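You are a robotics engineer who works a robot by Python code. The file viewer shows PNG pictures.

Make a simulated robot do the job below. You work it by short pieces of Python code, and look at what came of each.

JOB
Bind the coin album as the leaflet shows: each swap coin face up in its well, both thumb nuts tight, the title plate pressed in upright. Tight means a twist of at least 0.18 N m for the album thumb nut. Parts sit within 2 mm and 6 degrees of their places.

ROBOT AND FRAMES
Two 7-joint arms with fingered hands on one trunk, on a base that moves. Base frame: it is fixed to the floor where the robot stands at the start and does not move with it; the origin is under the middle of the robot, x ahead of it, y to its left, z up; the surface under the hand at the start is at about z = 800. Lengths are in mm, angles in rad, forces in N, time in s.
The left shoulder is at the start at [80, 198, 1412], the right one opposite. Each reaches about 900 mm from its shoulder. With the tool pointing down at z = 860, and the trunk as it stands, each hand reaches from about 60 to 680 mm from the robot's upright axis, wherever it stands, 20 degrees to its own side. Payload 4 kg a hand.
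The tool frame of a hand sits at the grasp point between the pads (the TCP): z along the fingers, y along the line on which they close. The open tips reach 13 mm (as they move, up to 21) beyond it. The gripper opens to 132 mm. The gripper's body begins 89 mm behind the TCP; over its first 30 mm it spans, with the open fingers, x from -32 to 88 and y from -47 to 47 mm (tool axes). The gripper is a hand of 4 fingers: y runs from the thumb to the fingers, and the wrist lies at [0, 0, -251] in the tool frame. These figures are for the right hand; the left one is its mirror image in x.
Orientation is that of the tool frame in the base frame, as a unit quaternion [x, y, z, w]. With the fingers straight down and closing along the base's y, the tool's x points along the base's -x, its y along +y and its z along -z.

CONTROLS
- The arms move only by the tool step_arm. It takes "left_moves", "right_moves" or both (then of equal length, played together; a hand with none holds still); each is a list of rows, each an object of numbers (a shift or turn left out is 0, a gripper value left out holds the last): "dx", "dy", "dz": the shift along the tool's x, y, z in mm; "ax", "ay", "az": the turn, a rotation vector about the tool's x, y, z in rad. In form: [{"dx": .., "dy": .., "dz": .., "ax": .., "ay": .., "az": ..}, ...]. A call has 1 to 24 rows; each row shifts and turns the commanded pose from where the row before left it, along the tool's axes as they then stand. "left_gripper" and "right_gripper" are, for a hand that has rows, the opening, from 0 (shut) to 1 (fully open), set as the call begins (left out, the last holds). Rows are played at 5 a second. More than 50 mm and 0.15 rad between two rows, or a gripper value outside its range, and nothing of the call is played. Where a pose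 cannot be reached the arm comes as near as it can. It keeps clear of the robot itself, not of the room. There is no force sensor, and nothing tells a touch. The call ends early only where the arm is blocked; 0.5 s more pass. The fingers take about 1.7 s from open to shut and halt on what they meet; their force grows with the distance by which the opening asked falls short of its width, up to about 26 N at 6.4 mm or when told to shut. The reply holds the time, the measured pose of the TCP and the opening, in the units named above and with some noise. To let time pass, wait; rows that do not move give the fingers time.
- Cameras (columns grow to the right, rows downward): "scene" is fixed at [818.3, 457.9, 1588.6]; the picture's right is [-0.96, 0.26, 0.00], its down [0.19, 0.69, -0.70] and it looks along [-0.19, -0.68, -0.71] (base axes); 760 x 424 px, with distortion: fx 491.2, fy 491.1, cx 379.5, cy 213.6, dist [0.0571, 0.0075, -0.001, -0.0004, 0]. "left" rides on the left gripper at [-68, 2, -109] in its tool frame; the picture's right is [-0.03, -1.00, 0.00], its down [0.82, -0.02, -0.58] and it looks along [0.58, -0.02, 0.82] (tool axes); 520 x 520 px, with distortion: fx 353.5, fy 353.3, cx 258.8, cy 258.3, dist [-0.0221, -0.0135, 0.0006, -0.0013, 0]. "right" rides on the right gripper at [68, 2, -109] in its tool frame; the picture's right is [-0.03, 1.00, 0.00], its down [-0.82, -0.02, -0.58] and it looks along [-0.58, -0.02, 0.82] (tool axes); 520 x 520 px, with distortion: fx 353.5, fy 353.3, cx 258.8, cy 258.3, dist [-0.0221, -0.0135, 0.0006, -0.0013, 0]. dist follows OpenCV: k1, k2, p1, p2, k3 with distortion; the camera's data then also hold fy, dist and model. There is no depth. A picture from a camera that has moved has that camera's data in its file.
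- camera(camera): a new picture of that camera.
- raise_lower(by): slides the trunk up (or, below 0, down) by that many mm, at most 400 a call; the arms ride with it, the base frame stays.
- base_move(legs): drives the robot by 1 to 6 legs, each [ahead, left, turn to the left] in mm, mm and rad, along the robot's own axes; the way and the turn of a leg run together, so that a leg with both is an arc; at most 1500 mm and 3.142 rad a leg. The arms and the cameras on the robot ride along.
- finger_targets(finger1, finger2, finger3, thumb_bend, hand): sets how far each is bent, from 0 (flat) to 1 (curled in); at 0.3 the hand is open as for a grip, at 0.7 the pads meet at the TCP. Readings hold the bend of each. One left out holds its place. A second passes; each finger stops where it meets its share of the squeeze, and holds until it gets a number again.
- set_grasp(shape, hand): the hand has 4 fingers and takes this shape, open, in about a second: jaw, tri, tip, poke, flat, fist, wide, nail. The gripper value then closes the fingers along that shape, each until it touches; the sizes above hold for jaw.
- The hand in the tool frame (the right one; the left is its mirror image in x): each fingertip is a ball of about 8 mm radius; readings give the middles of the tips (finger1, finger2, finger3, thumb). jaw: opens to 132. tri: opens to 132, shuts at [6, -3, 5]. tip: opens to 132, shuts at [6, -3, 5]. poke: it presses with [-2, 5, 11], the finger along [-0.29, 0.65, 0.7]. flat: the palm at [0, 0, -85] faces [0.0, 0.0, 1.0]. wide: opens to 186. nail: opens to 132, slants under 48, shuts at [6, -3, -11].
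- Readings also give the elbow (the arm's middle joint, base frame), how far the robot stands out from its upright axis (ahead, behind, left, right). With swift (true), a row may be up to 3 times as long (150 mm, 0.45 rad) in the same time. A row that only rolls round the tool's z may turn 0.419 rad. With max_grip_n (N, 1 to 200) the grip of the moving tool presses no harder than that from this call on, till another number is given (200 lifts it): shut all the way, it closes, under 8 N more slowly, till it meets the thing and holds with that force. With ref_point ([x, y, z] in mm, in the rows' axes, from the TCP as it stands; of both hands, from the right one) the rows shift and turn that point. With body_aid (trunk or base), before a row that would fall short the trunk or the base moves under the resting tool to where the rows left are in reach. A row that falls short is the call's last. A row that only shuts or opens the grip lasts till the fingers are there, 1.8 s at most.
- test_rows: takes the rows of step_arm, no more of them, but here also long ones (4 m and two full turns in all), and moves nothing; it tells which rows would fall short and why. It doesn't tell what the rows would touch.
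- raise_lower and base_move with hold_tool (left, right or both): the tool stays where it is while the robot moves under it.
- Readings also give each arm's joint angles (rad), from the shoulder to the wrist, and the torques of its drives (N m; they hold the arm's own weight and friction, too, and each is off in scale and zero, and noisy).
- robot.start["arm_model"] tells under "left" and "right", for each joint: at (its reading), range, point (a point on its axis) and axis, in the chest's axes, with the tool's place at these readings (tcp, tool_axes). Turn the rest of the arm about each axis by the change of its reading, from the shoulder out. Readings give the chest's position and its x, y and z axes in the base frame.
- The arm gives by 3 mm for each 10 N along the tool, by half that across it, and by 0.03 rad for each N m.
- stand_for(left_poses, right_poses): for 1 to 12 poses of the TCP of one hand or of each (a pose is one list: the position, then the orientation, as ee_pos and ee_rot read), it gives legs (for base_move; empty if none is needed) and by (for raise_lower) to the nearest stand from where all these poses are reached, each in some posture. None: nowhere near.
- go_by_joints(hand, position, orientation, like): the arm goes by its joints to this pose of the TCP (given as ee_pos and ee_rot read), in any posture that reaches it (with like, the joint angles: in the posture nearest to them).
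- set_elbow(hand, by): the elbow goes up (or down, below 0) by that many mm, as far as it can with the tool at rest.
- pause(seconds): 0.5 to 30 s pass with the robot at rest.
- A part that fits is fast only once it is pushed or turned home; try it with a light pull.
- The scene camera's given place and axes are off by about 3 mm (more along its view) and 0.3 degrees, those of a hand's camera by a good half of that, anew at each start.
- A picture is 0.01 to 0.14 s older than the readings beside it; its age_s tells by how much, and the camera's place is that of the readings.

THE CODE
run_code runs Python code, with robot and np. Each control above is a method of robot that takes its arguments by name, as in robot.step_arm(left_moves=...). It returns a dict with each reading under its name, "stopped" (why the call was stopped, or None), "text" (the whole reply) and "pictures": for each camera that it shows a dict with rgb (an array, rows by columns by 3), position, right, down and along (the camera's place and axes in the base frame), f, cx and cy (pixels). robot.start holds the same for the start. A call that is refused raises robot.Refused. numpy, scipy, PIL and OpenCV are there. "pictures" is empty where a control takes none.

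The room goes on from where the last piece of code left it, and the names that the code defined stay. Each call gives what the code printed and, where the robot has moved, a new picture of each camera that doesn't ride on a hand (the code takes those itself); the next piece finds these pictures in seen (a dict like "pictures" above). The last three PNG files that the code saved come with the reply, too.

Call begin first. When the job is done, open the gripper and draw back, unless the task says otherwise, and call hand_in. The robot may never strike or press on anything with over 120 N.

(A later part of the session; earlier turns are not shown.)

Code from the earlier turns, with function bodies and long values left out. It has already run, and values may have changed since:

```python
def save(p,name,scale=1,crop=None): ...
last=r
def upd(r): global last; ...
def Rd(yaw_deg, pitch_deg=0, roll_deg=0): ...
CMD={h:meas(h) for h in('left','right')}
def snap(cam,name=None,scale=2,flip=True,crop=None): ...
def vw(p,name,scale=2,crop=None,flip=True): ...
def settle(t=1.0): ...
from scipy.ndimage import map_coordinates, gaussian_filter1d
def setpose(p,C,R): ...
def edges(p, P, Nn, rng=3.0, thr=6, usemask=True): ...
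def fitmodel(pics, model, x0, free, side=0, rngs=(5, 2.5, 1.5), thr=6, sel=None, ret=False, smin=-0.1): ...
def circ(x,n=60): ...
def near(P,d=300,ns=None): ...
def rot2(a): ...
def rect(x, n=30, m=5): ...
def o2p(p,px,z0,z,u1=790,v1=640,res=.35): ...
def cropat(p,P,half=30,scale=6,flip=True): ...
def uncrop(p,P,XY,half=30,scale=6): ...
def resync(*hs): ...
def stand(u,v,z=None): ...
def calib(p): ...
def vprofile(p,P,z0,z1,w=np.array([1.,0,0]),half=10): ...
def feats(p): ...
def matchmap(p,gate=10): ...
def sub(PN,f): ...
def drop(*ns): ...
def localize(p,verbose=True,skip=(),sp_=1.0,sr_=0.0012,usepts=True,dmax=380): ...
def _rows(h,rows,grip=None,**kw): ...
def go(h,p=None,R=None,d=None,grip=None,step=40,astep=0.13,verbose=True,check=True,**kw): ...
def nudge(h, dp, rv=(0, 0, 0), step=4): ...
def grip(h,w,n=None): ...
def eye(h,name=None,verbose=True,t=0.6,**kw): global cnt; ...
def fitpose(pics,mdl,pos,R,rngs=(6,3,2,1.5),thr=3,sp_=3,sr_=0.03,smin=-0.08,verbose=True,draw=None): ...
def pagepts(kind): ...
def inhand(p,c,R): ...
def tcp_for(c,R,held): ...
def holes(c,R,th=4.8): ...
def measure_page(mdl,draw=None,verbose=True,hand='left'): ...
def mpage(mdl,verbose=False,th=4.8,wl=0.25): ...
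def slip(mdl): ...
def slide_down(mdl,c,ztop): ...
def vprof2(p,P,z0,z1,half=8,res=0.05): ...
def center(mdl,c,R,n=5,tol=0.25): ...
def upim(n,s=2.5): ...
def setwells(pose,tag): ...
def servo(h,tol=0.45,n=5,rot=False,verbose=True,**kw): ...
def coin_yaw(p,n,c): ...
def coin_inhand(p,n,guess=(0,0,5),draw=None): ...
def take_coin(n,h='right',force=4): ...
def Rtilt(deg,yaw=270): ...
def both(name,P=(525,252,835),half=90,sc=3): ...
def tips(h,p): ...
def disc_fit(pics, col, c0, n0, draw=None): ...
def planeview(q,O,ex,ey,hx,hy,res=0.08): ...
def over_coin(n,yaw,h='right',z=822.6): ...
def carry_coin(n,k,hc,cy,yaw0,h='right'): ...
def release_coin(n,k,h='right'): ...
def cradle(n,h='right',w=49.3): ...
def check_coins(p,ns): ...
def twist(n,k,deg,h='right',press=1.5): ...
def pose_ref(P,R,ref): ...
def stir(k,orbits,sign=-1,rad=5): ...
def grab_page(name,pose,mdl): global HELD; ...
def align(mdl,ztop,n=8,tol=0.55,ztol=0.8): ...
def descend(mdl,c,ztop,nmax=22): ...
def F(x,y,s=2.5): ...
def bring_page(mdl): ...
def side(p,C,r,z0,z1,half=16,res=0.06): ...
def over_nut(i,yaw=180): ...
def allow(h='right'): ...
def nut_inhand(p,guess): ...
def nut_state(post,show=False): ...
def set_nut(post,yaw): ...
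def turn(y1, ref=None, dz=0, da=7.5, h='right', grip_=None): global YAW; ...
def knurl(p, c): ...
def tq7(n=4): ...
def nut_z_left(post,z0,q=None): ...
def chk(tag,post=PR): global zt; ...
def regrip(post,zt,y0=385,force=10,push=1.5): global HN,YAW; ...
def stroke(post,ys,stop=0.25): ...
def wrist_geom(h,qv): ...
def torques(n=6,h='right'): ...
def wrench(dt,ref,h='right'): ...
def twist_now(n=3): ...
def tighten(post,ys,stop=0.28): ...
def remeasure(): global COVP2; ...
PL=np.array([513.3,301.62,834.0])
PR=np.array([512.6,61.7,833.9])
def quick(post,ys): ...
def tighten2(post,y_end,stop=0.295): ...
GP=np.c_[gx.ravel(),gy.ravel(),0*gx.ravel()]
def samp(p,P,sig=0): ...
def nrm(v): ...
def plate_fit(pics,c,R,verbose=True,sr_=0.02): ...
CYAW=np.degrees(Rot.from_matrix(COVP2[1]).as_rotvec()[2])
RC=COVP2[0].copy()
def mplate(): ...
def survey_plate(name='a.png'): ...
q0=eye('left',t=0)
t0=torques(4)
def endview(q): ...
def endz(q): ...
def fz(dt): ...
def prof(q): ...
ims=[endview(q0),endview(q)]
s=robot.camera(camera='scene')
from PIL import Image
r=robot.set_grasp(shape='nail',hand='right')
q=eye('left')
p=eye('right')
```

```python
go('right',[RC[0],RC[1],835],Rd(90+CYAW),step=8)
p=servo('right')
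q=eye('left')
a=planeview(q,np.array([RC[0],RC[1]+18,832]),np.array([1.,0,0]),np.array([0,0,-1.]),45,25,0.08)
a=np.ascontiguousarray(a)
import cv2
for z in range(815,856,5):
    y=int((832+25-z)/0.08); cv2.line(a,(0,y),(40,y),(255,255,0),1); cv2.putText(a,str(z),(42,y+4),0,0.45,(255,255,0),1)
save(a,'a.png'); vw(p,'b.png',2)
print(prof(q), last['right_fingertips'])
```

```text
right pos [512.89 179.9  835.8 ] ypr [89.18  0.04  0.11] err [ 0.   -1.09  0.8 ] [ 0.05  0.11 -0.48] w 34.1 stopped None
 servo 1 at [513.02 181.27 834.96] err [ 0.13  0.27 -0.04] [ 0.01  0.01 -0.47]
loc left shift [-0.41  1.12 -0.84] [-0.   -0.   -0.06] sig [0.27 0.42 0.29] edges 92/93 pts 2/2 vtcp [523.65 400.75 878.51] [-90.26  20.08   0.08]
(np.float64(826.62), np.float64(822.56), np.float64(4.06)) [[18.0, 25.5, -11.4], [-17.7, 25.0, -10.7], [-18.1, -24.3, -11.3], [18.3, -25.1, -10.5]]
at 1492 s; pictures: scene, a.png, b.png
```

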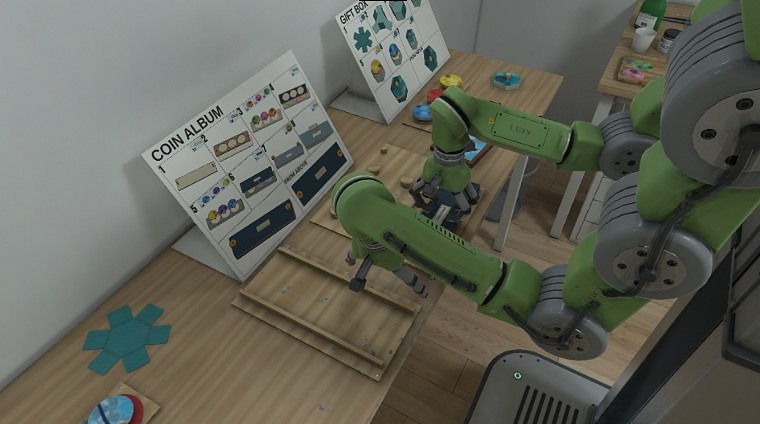

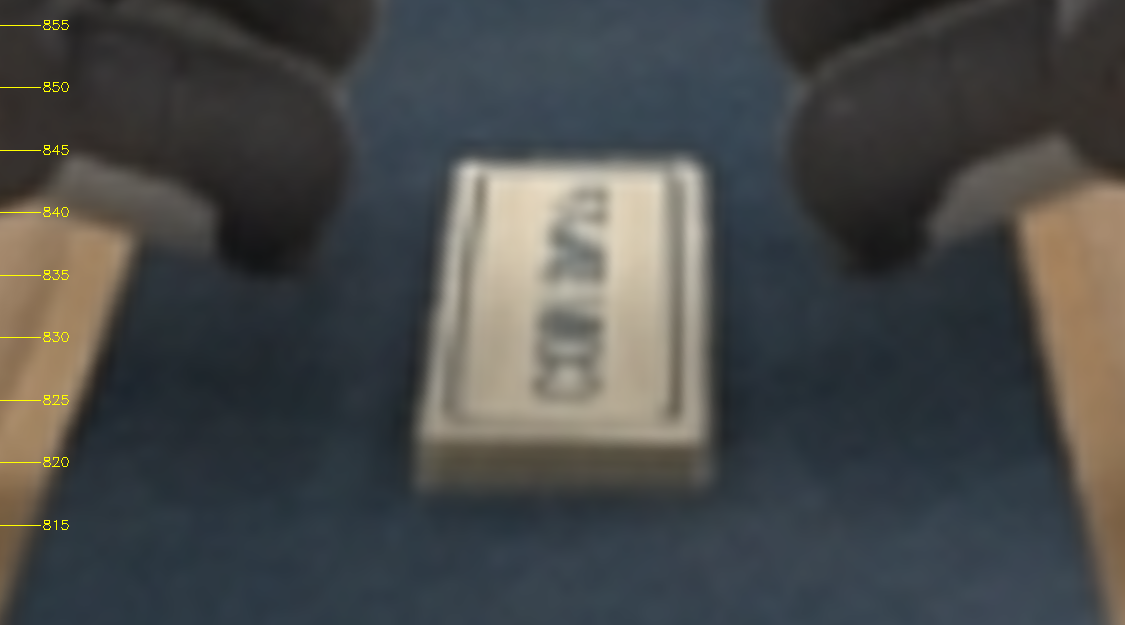

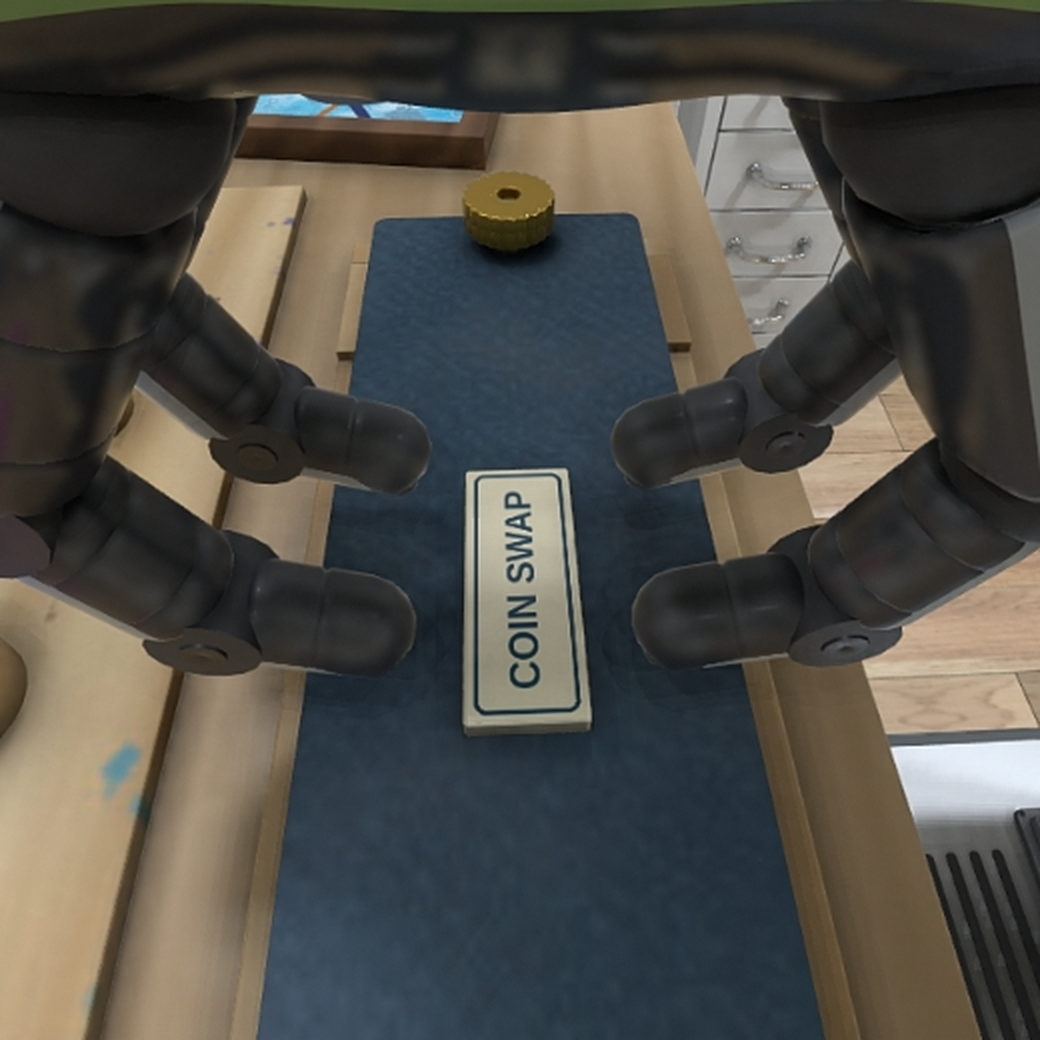

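```python
def look(q):
    a=np.ascontiguousarray(planeview(q,np.array([RC[0],RC[1]+28,828]),np.array([1.,0,0]),np.array([0,0,-1.]),30,16,0.08))
    for z in range(814,845,2):
        y=int((828+16-z)/0.08); cv2.line(a,(0,y),(25,y),(255,255,0),1); cv2.putText(a,str(z),(27,y+4),0,0.4,(255,255,0),1)
    return a
go('right',[RC[0],RC[1],823.2],step=3)
p=eye('right');q0=eye('left')
grip('right',0,4)
settle(1.0)
p1=eye('right');q1=eye('left')
print(last['right_gripper_width'],last['right_fingertips'])
save(np.vstack([look(q0),look(q1)]),'a.png'); vw(p1,'b.png',2)
```

```text
right pos [512.5  181.75 824.2 ] ypr [89.18  0.04  0.11] err [-0.39  0.75  1.  ] [ 0.05  0.11 -0.48] w 34.1 stopped None
loc right shift [ 0.21  0.44 -0.41] [-0.02 -0.03 -0.19] sig [0.14 0.37 0.1 ] edges 75/99 pts 0/3 vtcp [512.79 181.79 823.22] [88.97  0.03  0.14]
loc left shift [-0.51  1.19 -0.83] [ 0.01  0.   -0.05] sig [0.28 0.36 0.29] edges 80/84 pts 3/3 vtcp [523.64 400.83 878.5 ] [-90.24  20.07   0.07]
right width 15.3 [[18.0, 15.3, -9.7], [-18.4, 15.5, -10.2], [-18.3, -16.2, -10.2], [17.6, -16.9, -11.5]]
loc right shift [ 0.45  0.56 -0.4 ] [-0.01 -0.04 -0.18] sig [0.14 0.38 0.11] edges 69/99 pts 0/2 vtcp [513.4  181.95 823.84] [89.01 -0.05  0.1 ]
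loc left shift [-0.41  1.17 -0.89] [ 0.    0.01 -0.03] sig [0.28 0.33 0.28] edges 81/83 pts 4/4 vtcp [523.68 400.61 878.47] [-90.22  20.06   0.07]
15.3 [[18.0, 15.3, -9.7], [-18.4, 15.5, -10.2], [-18.3, -16.2, -10.2], [17.6, -16.9, -11.5]]
at 1499 s; pictures: scene, a.png, b.png
```

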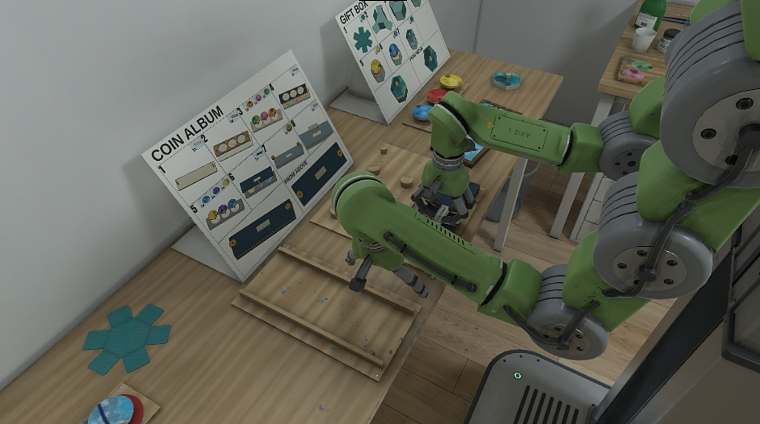

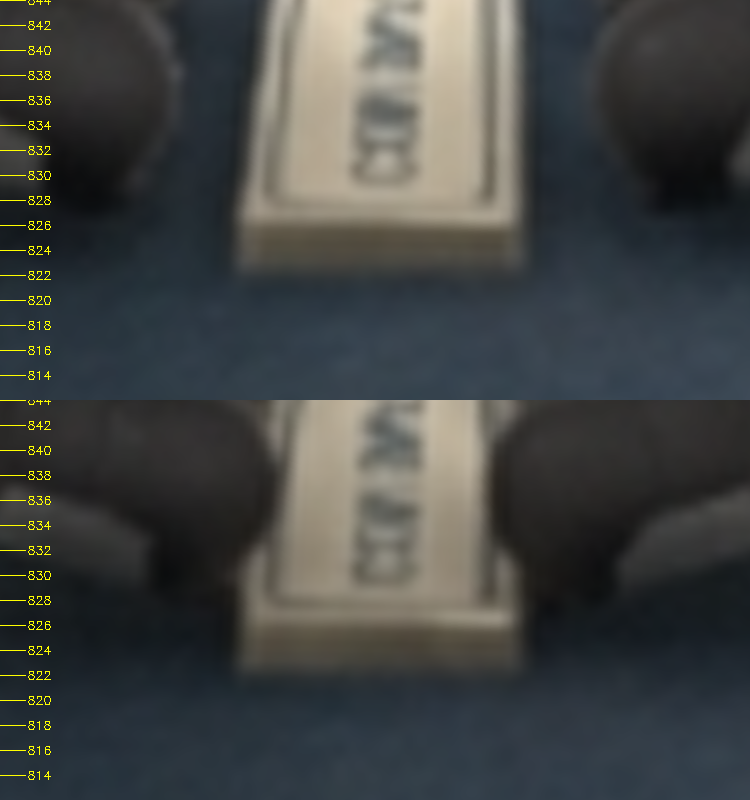

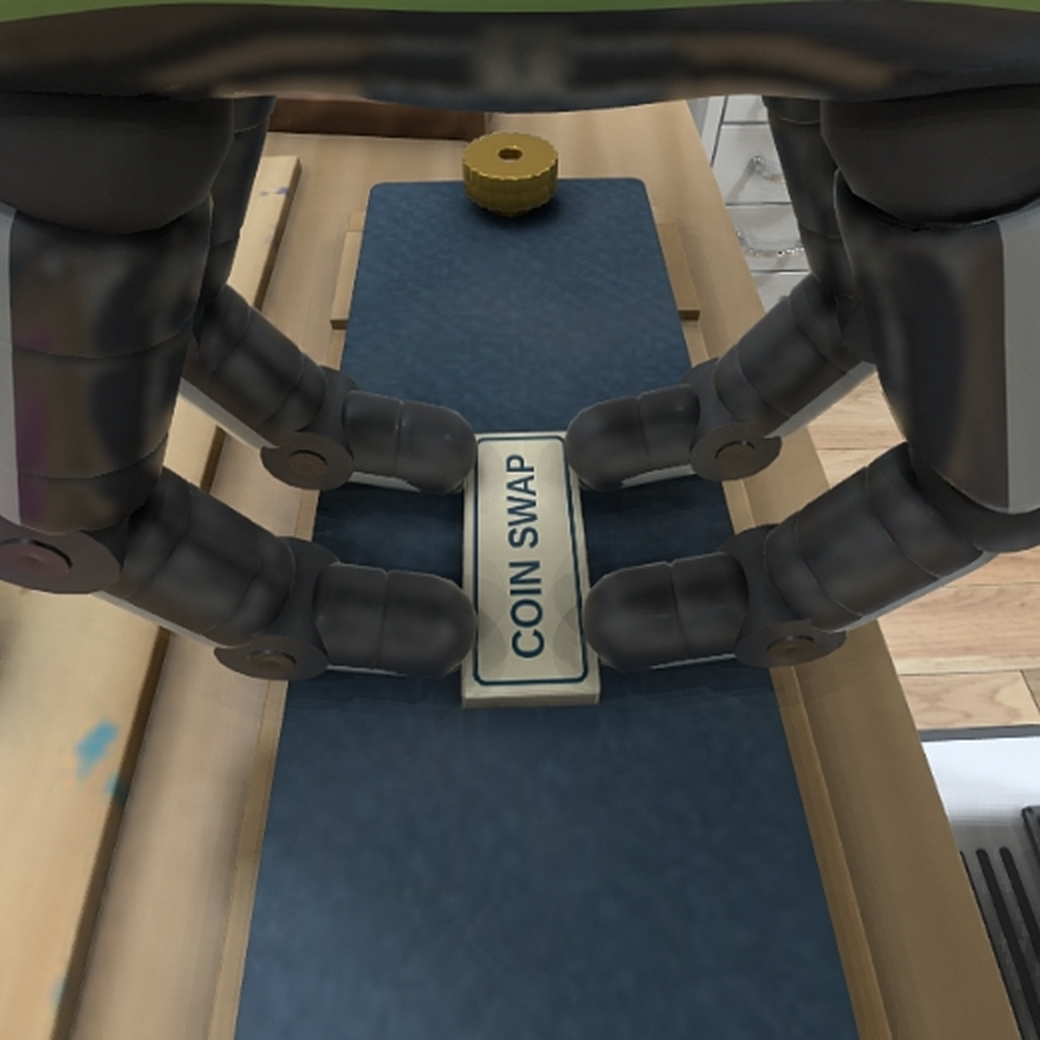

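```python
ims=[look(q1)]
t0=torques(4)
for k in range(3):
    go('right',d=[0,0,1.0],verbose=False)
    p=eye('right',verbose=False);q=eye('left',verbose=False)
    print(k,p['vtcp'][0],last['right_gripper_width'],last['right_fingertips'],prof(q),fz(torques(3)-t0))
    ims.append(look(q))
save(np.vstack([np.hstack(ims[:2]),np.hstack(ims[2:])]),'a.png'); vw(p,'b.png',2)
```

```text
0 [513.39 182.4  824.  ] 15.8 [[18.4, 16.2, -10.2], [-18.4, 15.5, -10.2], [-18.3, -16.2, -10.2], [17.6, -16.9, -11.5]] (np.float64(826.62), np.float64(822.52), np.float64(4.1)) [-0.16 -0.44 -2.18]
1 [513.58 181.67 824.1 ] 15.6 [[18.2, 14.9, -10.6], [-18.4, 15.5, -10.2], [-18.3, -16.2, -10.2], [17.6, -16.9, -11.5]] (np.float64(826.62), np.float64(822.6), np.float64(4.02)) [-1.81  1.54 -6.04]
2 [513.51 181.76 824.27] 15.4 [[18.2, 14.9, -10.6], [-18.4, 15.5, -10.2], [-18.3, -16.2, -10.2], [17.6, -16.9, -11.5]] (np.float64(826.62), np.float64(823.06), np.float64(3.56)) [-1.08  1.03 -5.98]
at 1510 s; pictures: scene, a.png, b.png
```

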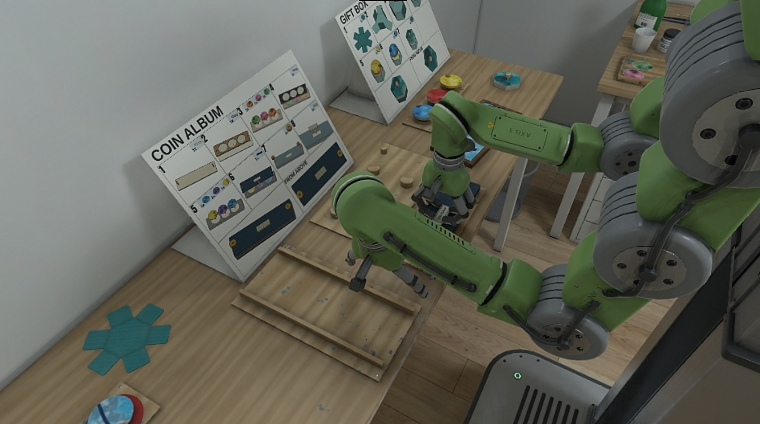

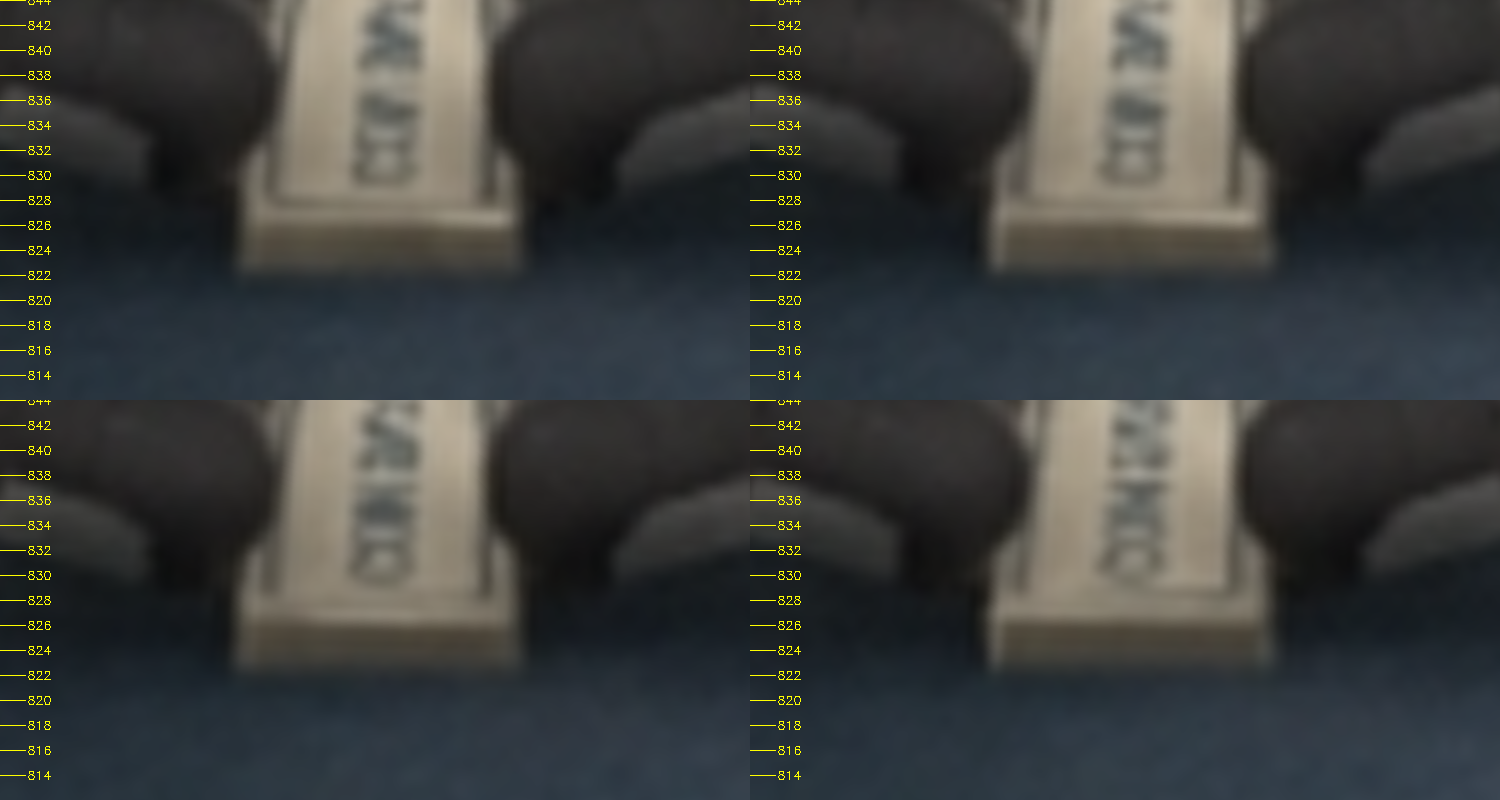

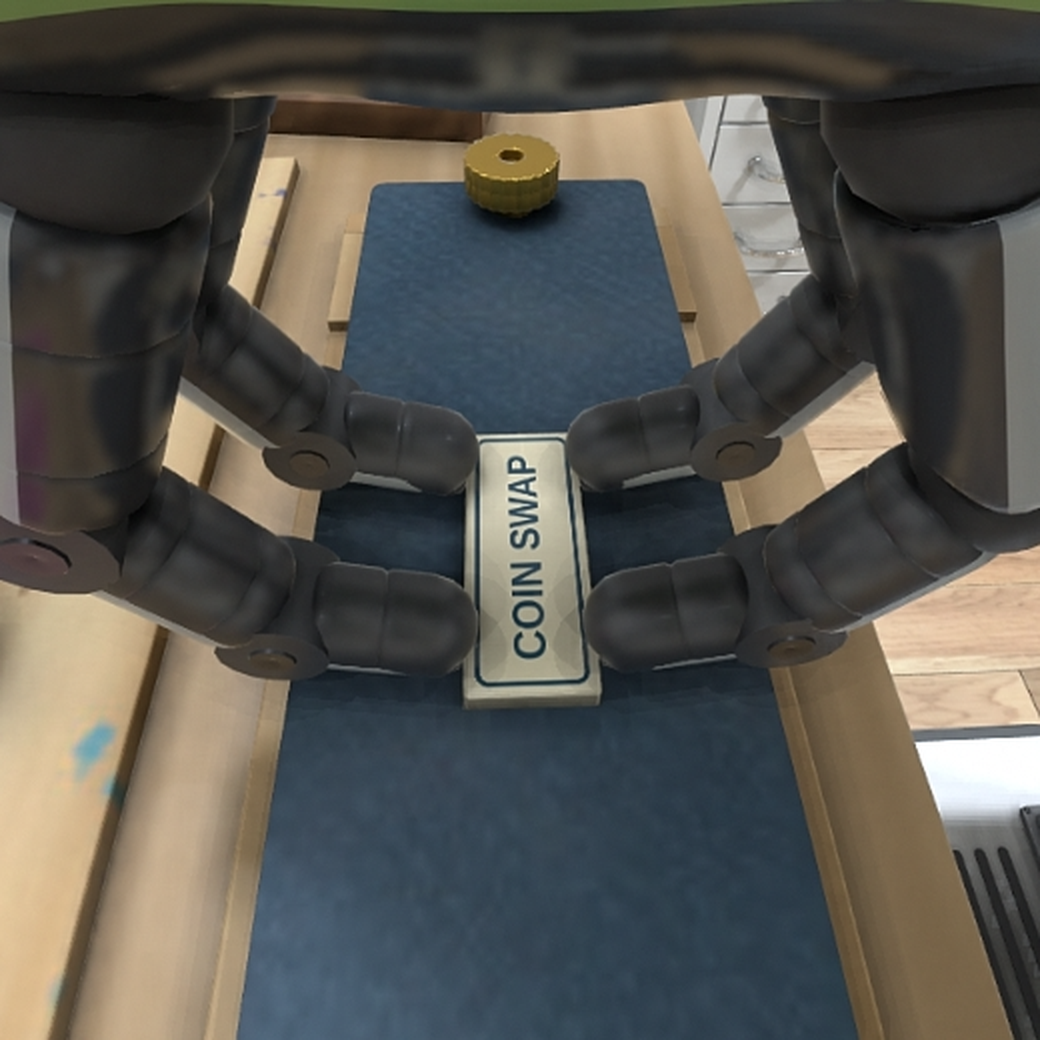

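```python
def dshift(qa,qb,O,hx,hy):
    A=planeview(qa,O,np.array([1.,0,0]),np.array([0,0,-1.]),hx,hy,0.1).astype(float).mean(2)
    qq=dict(qa);qq['rgb']=qb['rgb']
    best=[]
    for dz in np.arange(-1,3.5,0.05):
        Bm=planeview(qq,O+[0,0,dz],np.array([1.,0,0]),np.array([0,0,-1.]),hx,hy,0.1).astype(float).mean(2)
        best.append(np.corrcoef(A.ravel(),Bm.ravel())[0,1])
    i=int(np.argmax(best));return round(-1+0.05*i,2),round(best[i],3)
def rises(qa,qb):
    return dict(plate=dshift(qa,qb,np.array([RC[0],RC[1]+28,828.5]),6,4),nutL=dshift(qa,qb,np.array([PL[0],PL[1],834.]),16,10),nutR=dshift(qa,qb,np.array([PR[0],PR[1],838.]),14,5),jig=dshift(qa,qb,np.array([513.,335,797.]),30,5))
print(rises(q0,q1));print(rises(q0,q))
for k in range(2):
    go('right',d=[0,0,1.0],verbose=False)
    p=eye('right',verbose=False);q=eye('left',verbose=False)
    R_=rises(q0,q)
    print(k,p['vtcp'][0],last['right_gripper_width'],prof(q),fz(torques(3)-t0),R_)
    if R_['plate'][0]>0.8: break
save(np.vstack([look(q0),look(q)]),'a.png'); save(np.hstack([q0['rgb'][::-1,::-1][150:330,180:380],q['rgb'][::-1,::-1][150:330,180:380]]).copy(),'b.png',4)
```

```text
{'plate': (-0.1, np.float64(0.98)), 'nutL': (-0.15, np.float64(0.987)), 'nutR': (0.0, np.float64(0.995)), 'jig': (-0.1, np.float64(0.998))}
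{'plate': (-0.1, np.float64(0.878)), 'nutL': (0.35, np.float64(0.877)), 'nutR': (0.3, np.float64(0.939)), 'jig': (0.0, np.float64(0.998))}
0 [513.59 182.32 826.64] 0.0 (np.float64(828.0), np.float64(822.46), np.float64(5.54)) [-1.87  1.34 -2.45] {'plate': (-1.0, np.float64(0.157)), 'nutL': (0.05, np.float64(0.948)), 'nutR': (0.0, np.float64(0.966)), 'jig': (0.0, np.float64(0.998))}
1 [513.62 181.88 827.32] 0.0 (np.float64(828.1), np.float64(822.62), np.float64(5.48)) [-1.8   1.45 -2.23] {'plate': (-1.0, np.float64(0.362)), 'nutL': (0.05, np.float64(0.95)), 'nutR': (-0.1, np.float64(0.963)), 'jig': (-0.05, np.float64(0.998))}
at 1517 s; pictures: scene, a.png, b.png
```

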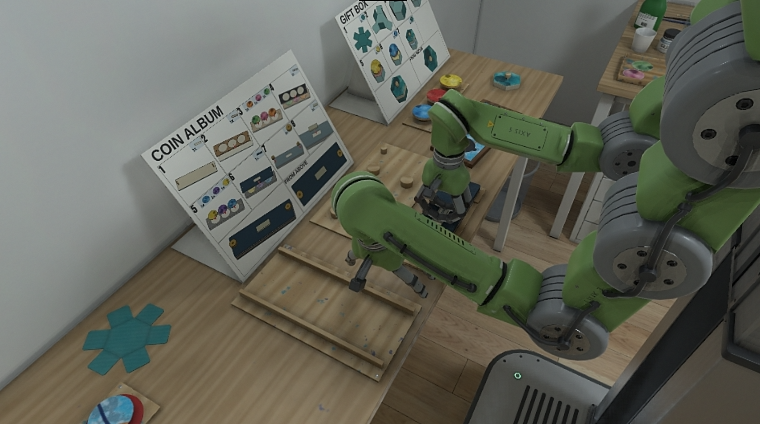

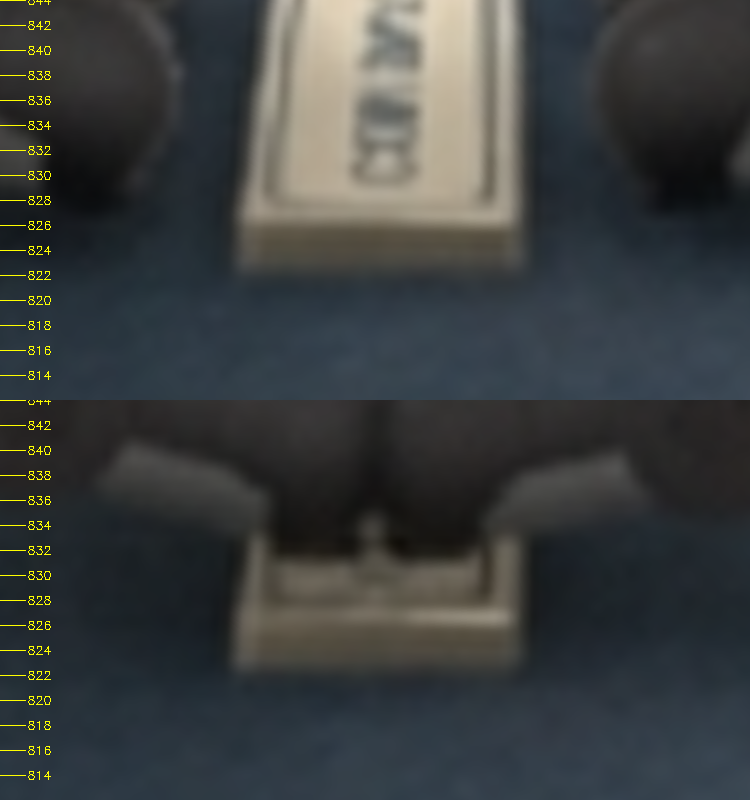

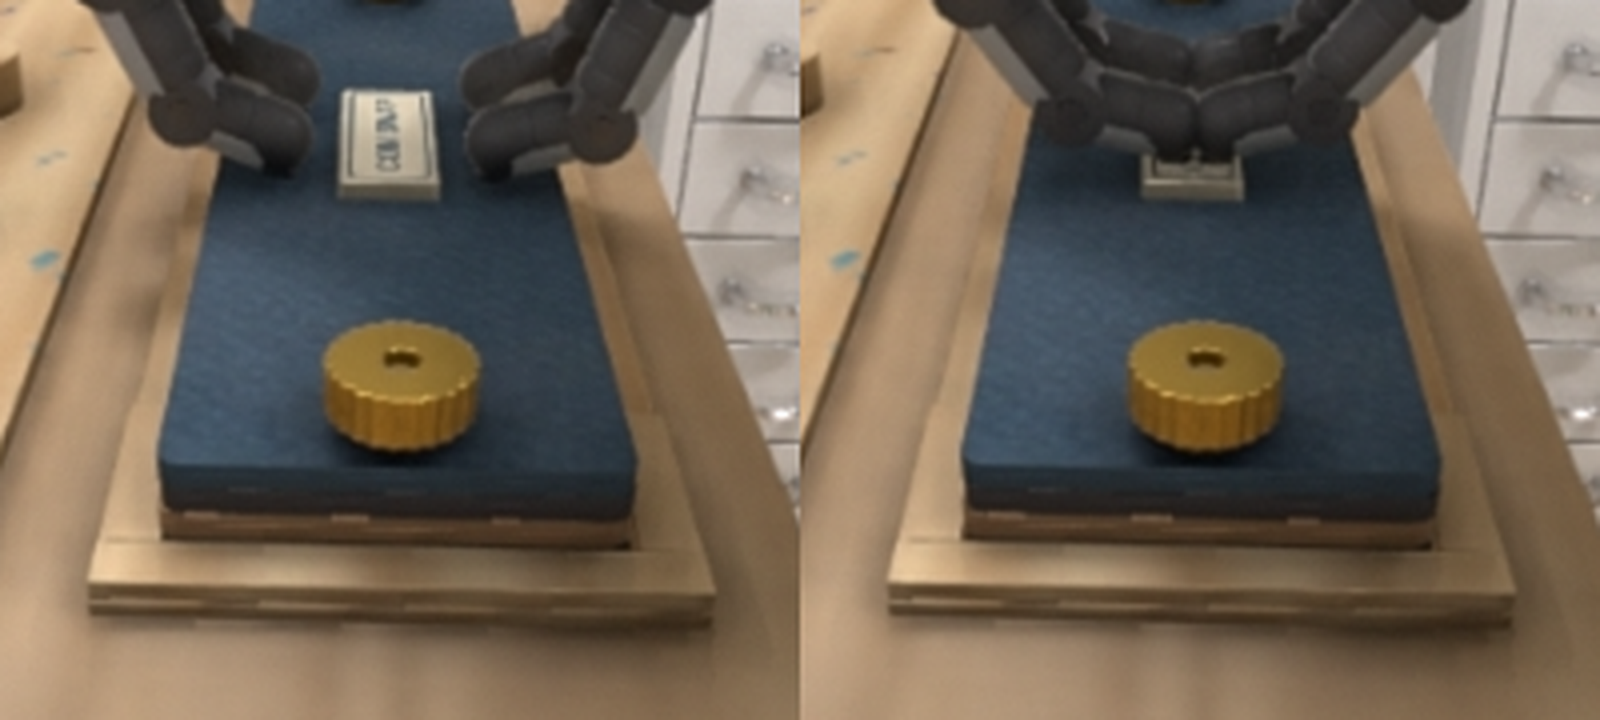

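```python
go('right',[RC[0],RC[1],875],Rd(90),step=8)
upd(robot.set_grasp(shape='jaw',hand='right'))
grip('right',0,26)
go('right',[RC[0],RC[1],846],step=8)
servo('right')
t0=torques(3)
go('right',[RC[0],RC[1],831],step=1.5)
print(fz(torques(3)-t0))
go('right',[RC[0],RC[1],850],step=3)
q=eye('left');print(prof(q),rises(q0,q))
ps,c,R=survey_plate('a.png')
vw(ps[1],'b.png',2,flip=True)
```

```text
right pos [513.   182.23 874.9 ] ypr [89.65  0.06 -0.15] err [ 0.11  1.24 -0.1 ] [ 0.06 -0.15 -0.35] w 0.0 stopped None
right width 0.1 [[18.5, 3.3, 5.0], [-17.5, 5.6, 4.8], [-17.8, -5.0, 5.0], [17.8, -5.7, 3.8]]
right pos [512.34 180.62 846.2 ] ypr [89.54  0.    0.  ] err [-0.55 -0.38  0.2 ] [ 0.    0.   -0.46] w 0.1 stopped None
 servo 1 at [512.86 181.01 846.16] err [-0.03  0.01  0.16] [ 0.09 -0.01 -0.49]
right pos [512.71 181.67 842.4 ] ypr [89.29 -0.33 -0.48] err [-0.18  0.68 11.4 ] [-0.33 -0.48 -0.71] w 0.1 stopped None
[ 4.28  5.02 25.81]
right pos [512.37 182.6  849.1 ] ypr [89.54  0.11 -0.04] err [-0.52  1.6  -0.9 ] [ 0.11 -0.04 -0.46] w 0.1 stopped None
loc left shift [ 0.45  0.46 -0.58] [-0.02  0.03  0.02] sig [0.28 0.33 0.29] edges 87/93 pts 4/4 vtcp [523.7  400.74 878.57] [-90.16  20.1    0.04]
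(np.float64(827.9), np.float64(822.64), np.float64(5.26)) {'plate': (-0.4, np.float64(0.769)), 'nutL': (-0.15, np.float64(0.964)), 'nutR': (-0.2, np.float64(0.931)), 'jig': (0.15, np.float64(0.996))}
plate [512.98 181.28 825.9 ] yaw 0.14 normal [-0.07  0.37] rms 0.136
plate [513.06 181.68 825.93] yaw 0.1 normal [-0.1   0.02] rms 0.133
plate [513.17 181.77 826.25] yaw 0.01 normal [0.17 0.06] rms 0.139
plate [512.9  181.3  827.41] yaw -0.05 normal [0.31 1.03] rms 0.153
plate [512.97 181.69 826.58] yaw -0.05 normal [0.24 0.19] rms 0.164
rel [0.08 0.7  4.13]
at 1547 s; pictures: scene, a.png, b.png
```

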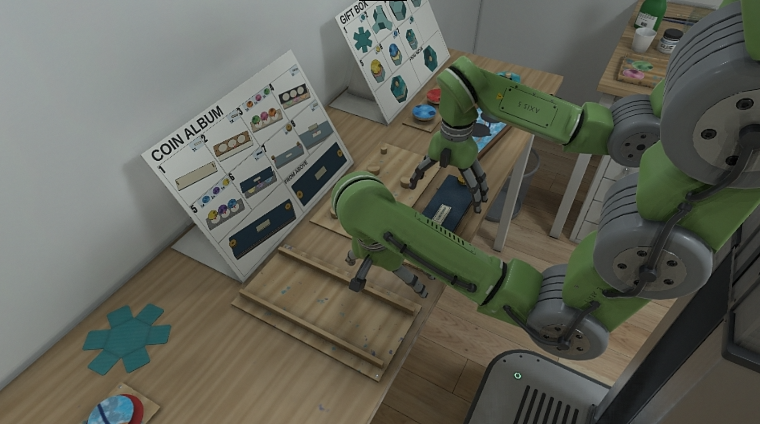

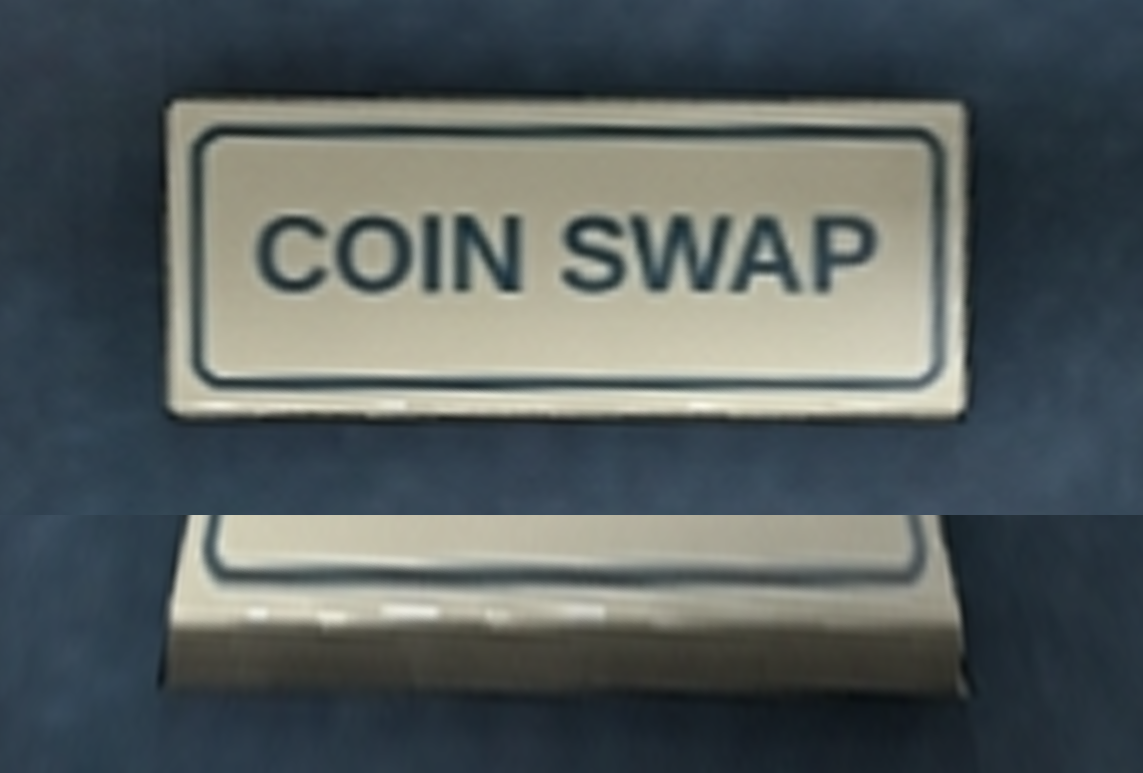

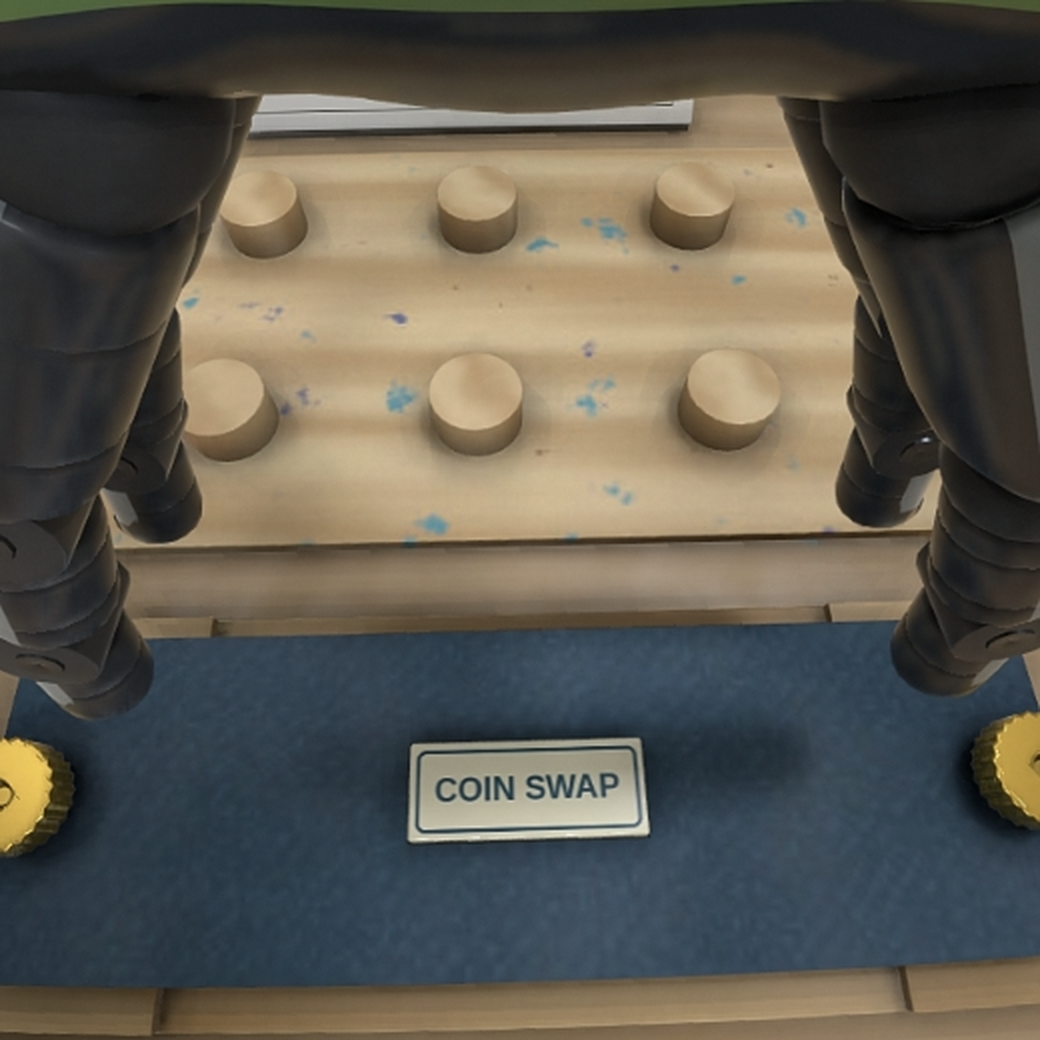

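```python
go('right',[RC[0],RC[1]-20,930],Rd(270))
go('right',[RC[0],RC[1],960],Rd(180,0))
pa=eye('right')
go('left',d=[0,0,100])
go('right',[560,RC[1]+40,1000],Rd(180,35))
pb=snap('right','Fin',0)
vw(pa,'a.png',2);vw(pb,'b.png',3)
```

```text
right pos [510.89 162.54 931.3 ] ypr [-90.2   -0.23   0.34] err [-2.    1.54  1.3 ] [ 0.23 -0.35 -0.2 ] w 131.1 stopped None
right pos [512.85 181.81 960.2 ] ypr [179.59  -0.27  -0.24] err [-0.04  0.82  0.2 ] [ 0.23 -0.28 -0.41] w 131.1 stopped None
loc right shift [-0.59 -0.33 -0.35] [ 0.02  0.04 -0.08] sig [0.19 0.29 0.16] edges 106/156 pts 34/34 vtcp [512.38 181.45 959.64] [179.69  -0.32  -0.16]
left pos [524.28 399.86 977.4 ] ypr [-90.13  20.06   0.14] err [-0.72 -0.14 -2.6 ] [-0.06 -0.13 -0.08] w 132.2 stopped None
Traceback (most recent call last):
  File "code114", line 5, in <module>
    go('right',[560,RC[1]+40,1000],Rd(180,35))
    ~~^^^^^^^^^^^^^^^^^^^^^^^^^^^^^^^^^^^^^^^^
  File "code27", line 20, in go
    if 'every row' not in t: raise RuntimeError(t[:400])
                             ^^^^^^^^^^^^^^^^^^^^^^^^^^^
RuntimeError: right hand would fall short: row 2 (row 2: joint 4, 6 at its end (1 is at the shoulder); short by 14.0 mm and 0.122 rad; the last pose is in reach with the trunk moved by 50.0 mm; with body_aid the robot looks for a place from which the rows are in reach)
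right fingertips at the last pose, as now bent (base frame): [[595.0, -164.0, 1006.0], [617.0, -185.0, 986.0], [513.0, -291.0, 985.0], [492.0, -
at 1553 s; pictures: scene
```

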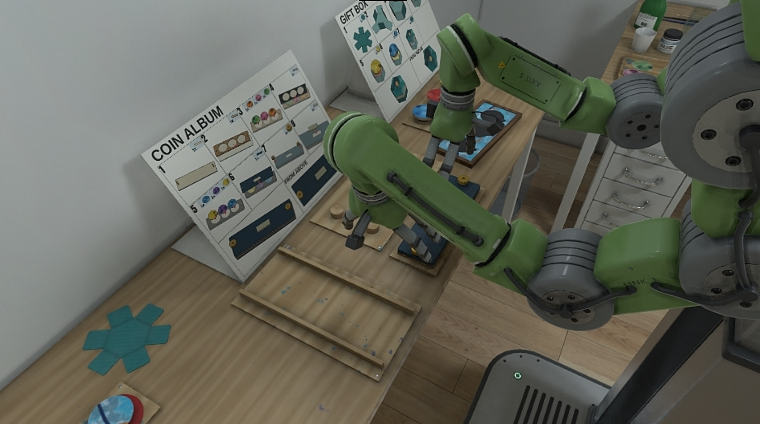

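```python
vw(pa,'a.png',2)
print(last['trunk travel left (down, up)'], last['robot x, y, heading'])
r=robot.raise_lower(by=40); print(r['stopped'])
r=robot.base_move(legs=[[-100,0,0]]); print(r['stopped'], r['left_ee_pos'], r['right_ee_pos'], r['left_gripper_width'], r['right_gripper_width'])
pr=robot.camera(camera='right')['pictures']['right']
vw(pr,'b.png',2)
s=robot.camera(camera='scene')['pictures']['scene']
save(np.vstack([robot.start['pictures']['scene']['rgb'],s['rgb']]).copy(),'c.png',1.6 if False else 2)
```

```text
[-782.0, 58.0] [256.9, 119.1, -0.776]
None
None [581.0, -5.3, 1020.5] [421.8, -154.8, 1001.0] 132.2 131.1
at 1556 s; pictures: scene, a.png, b.png, c.png
```

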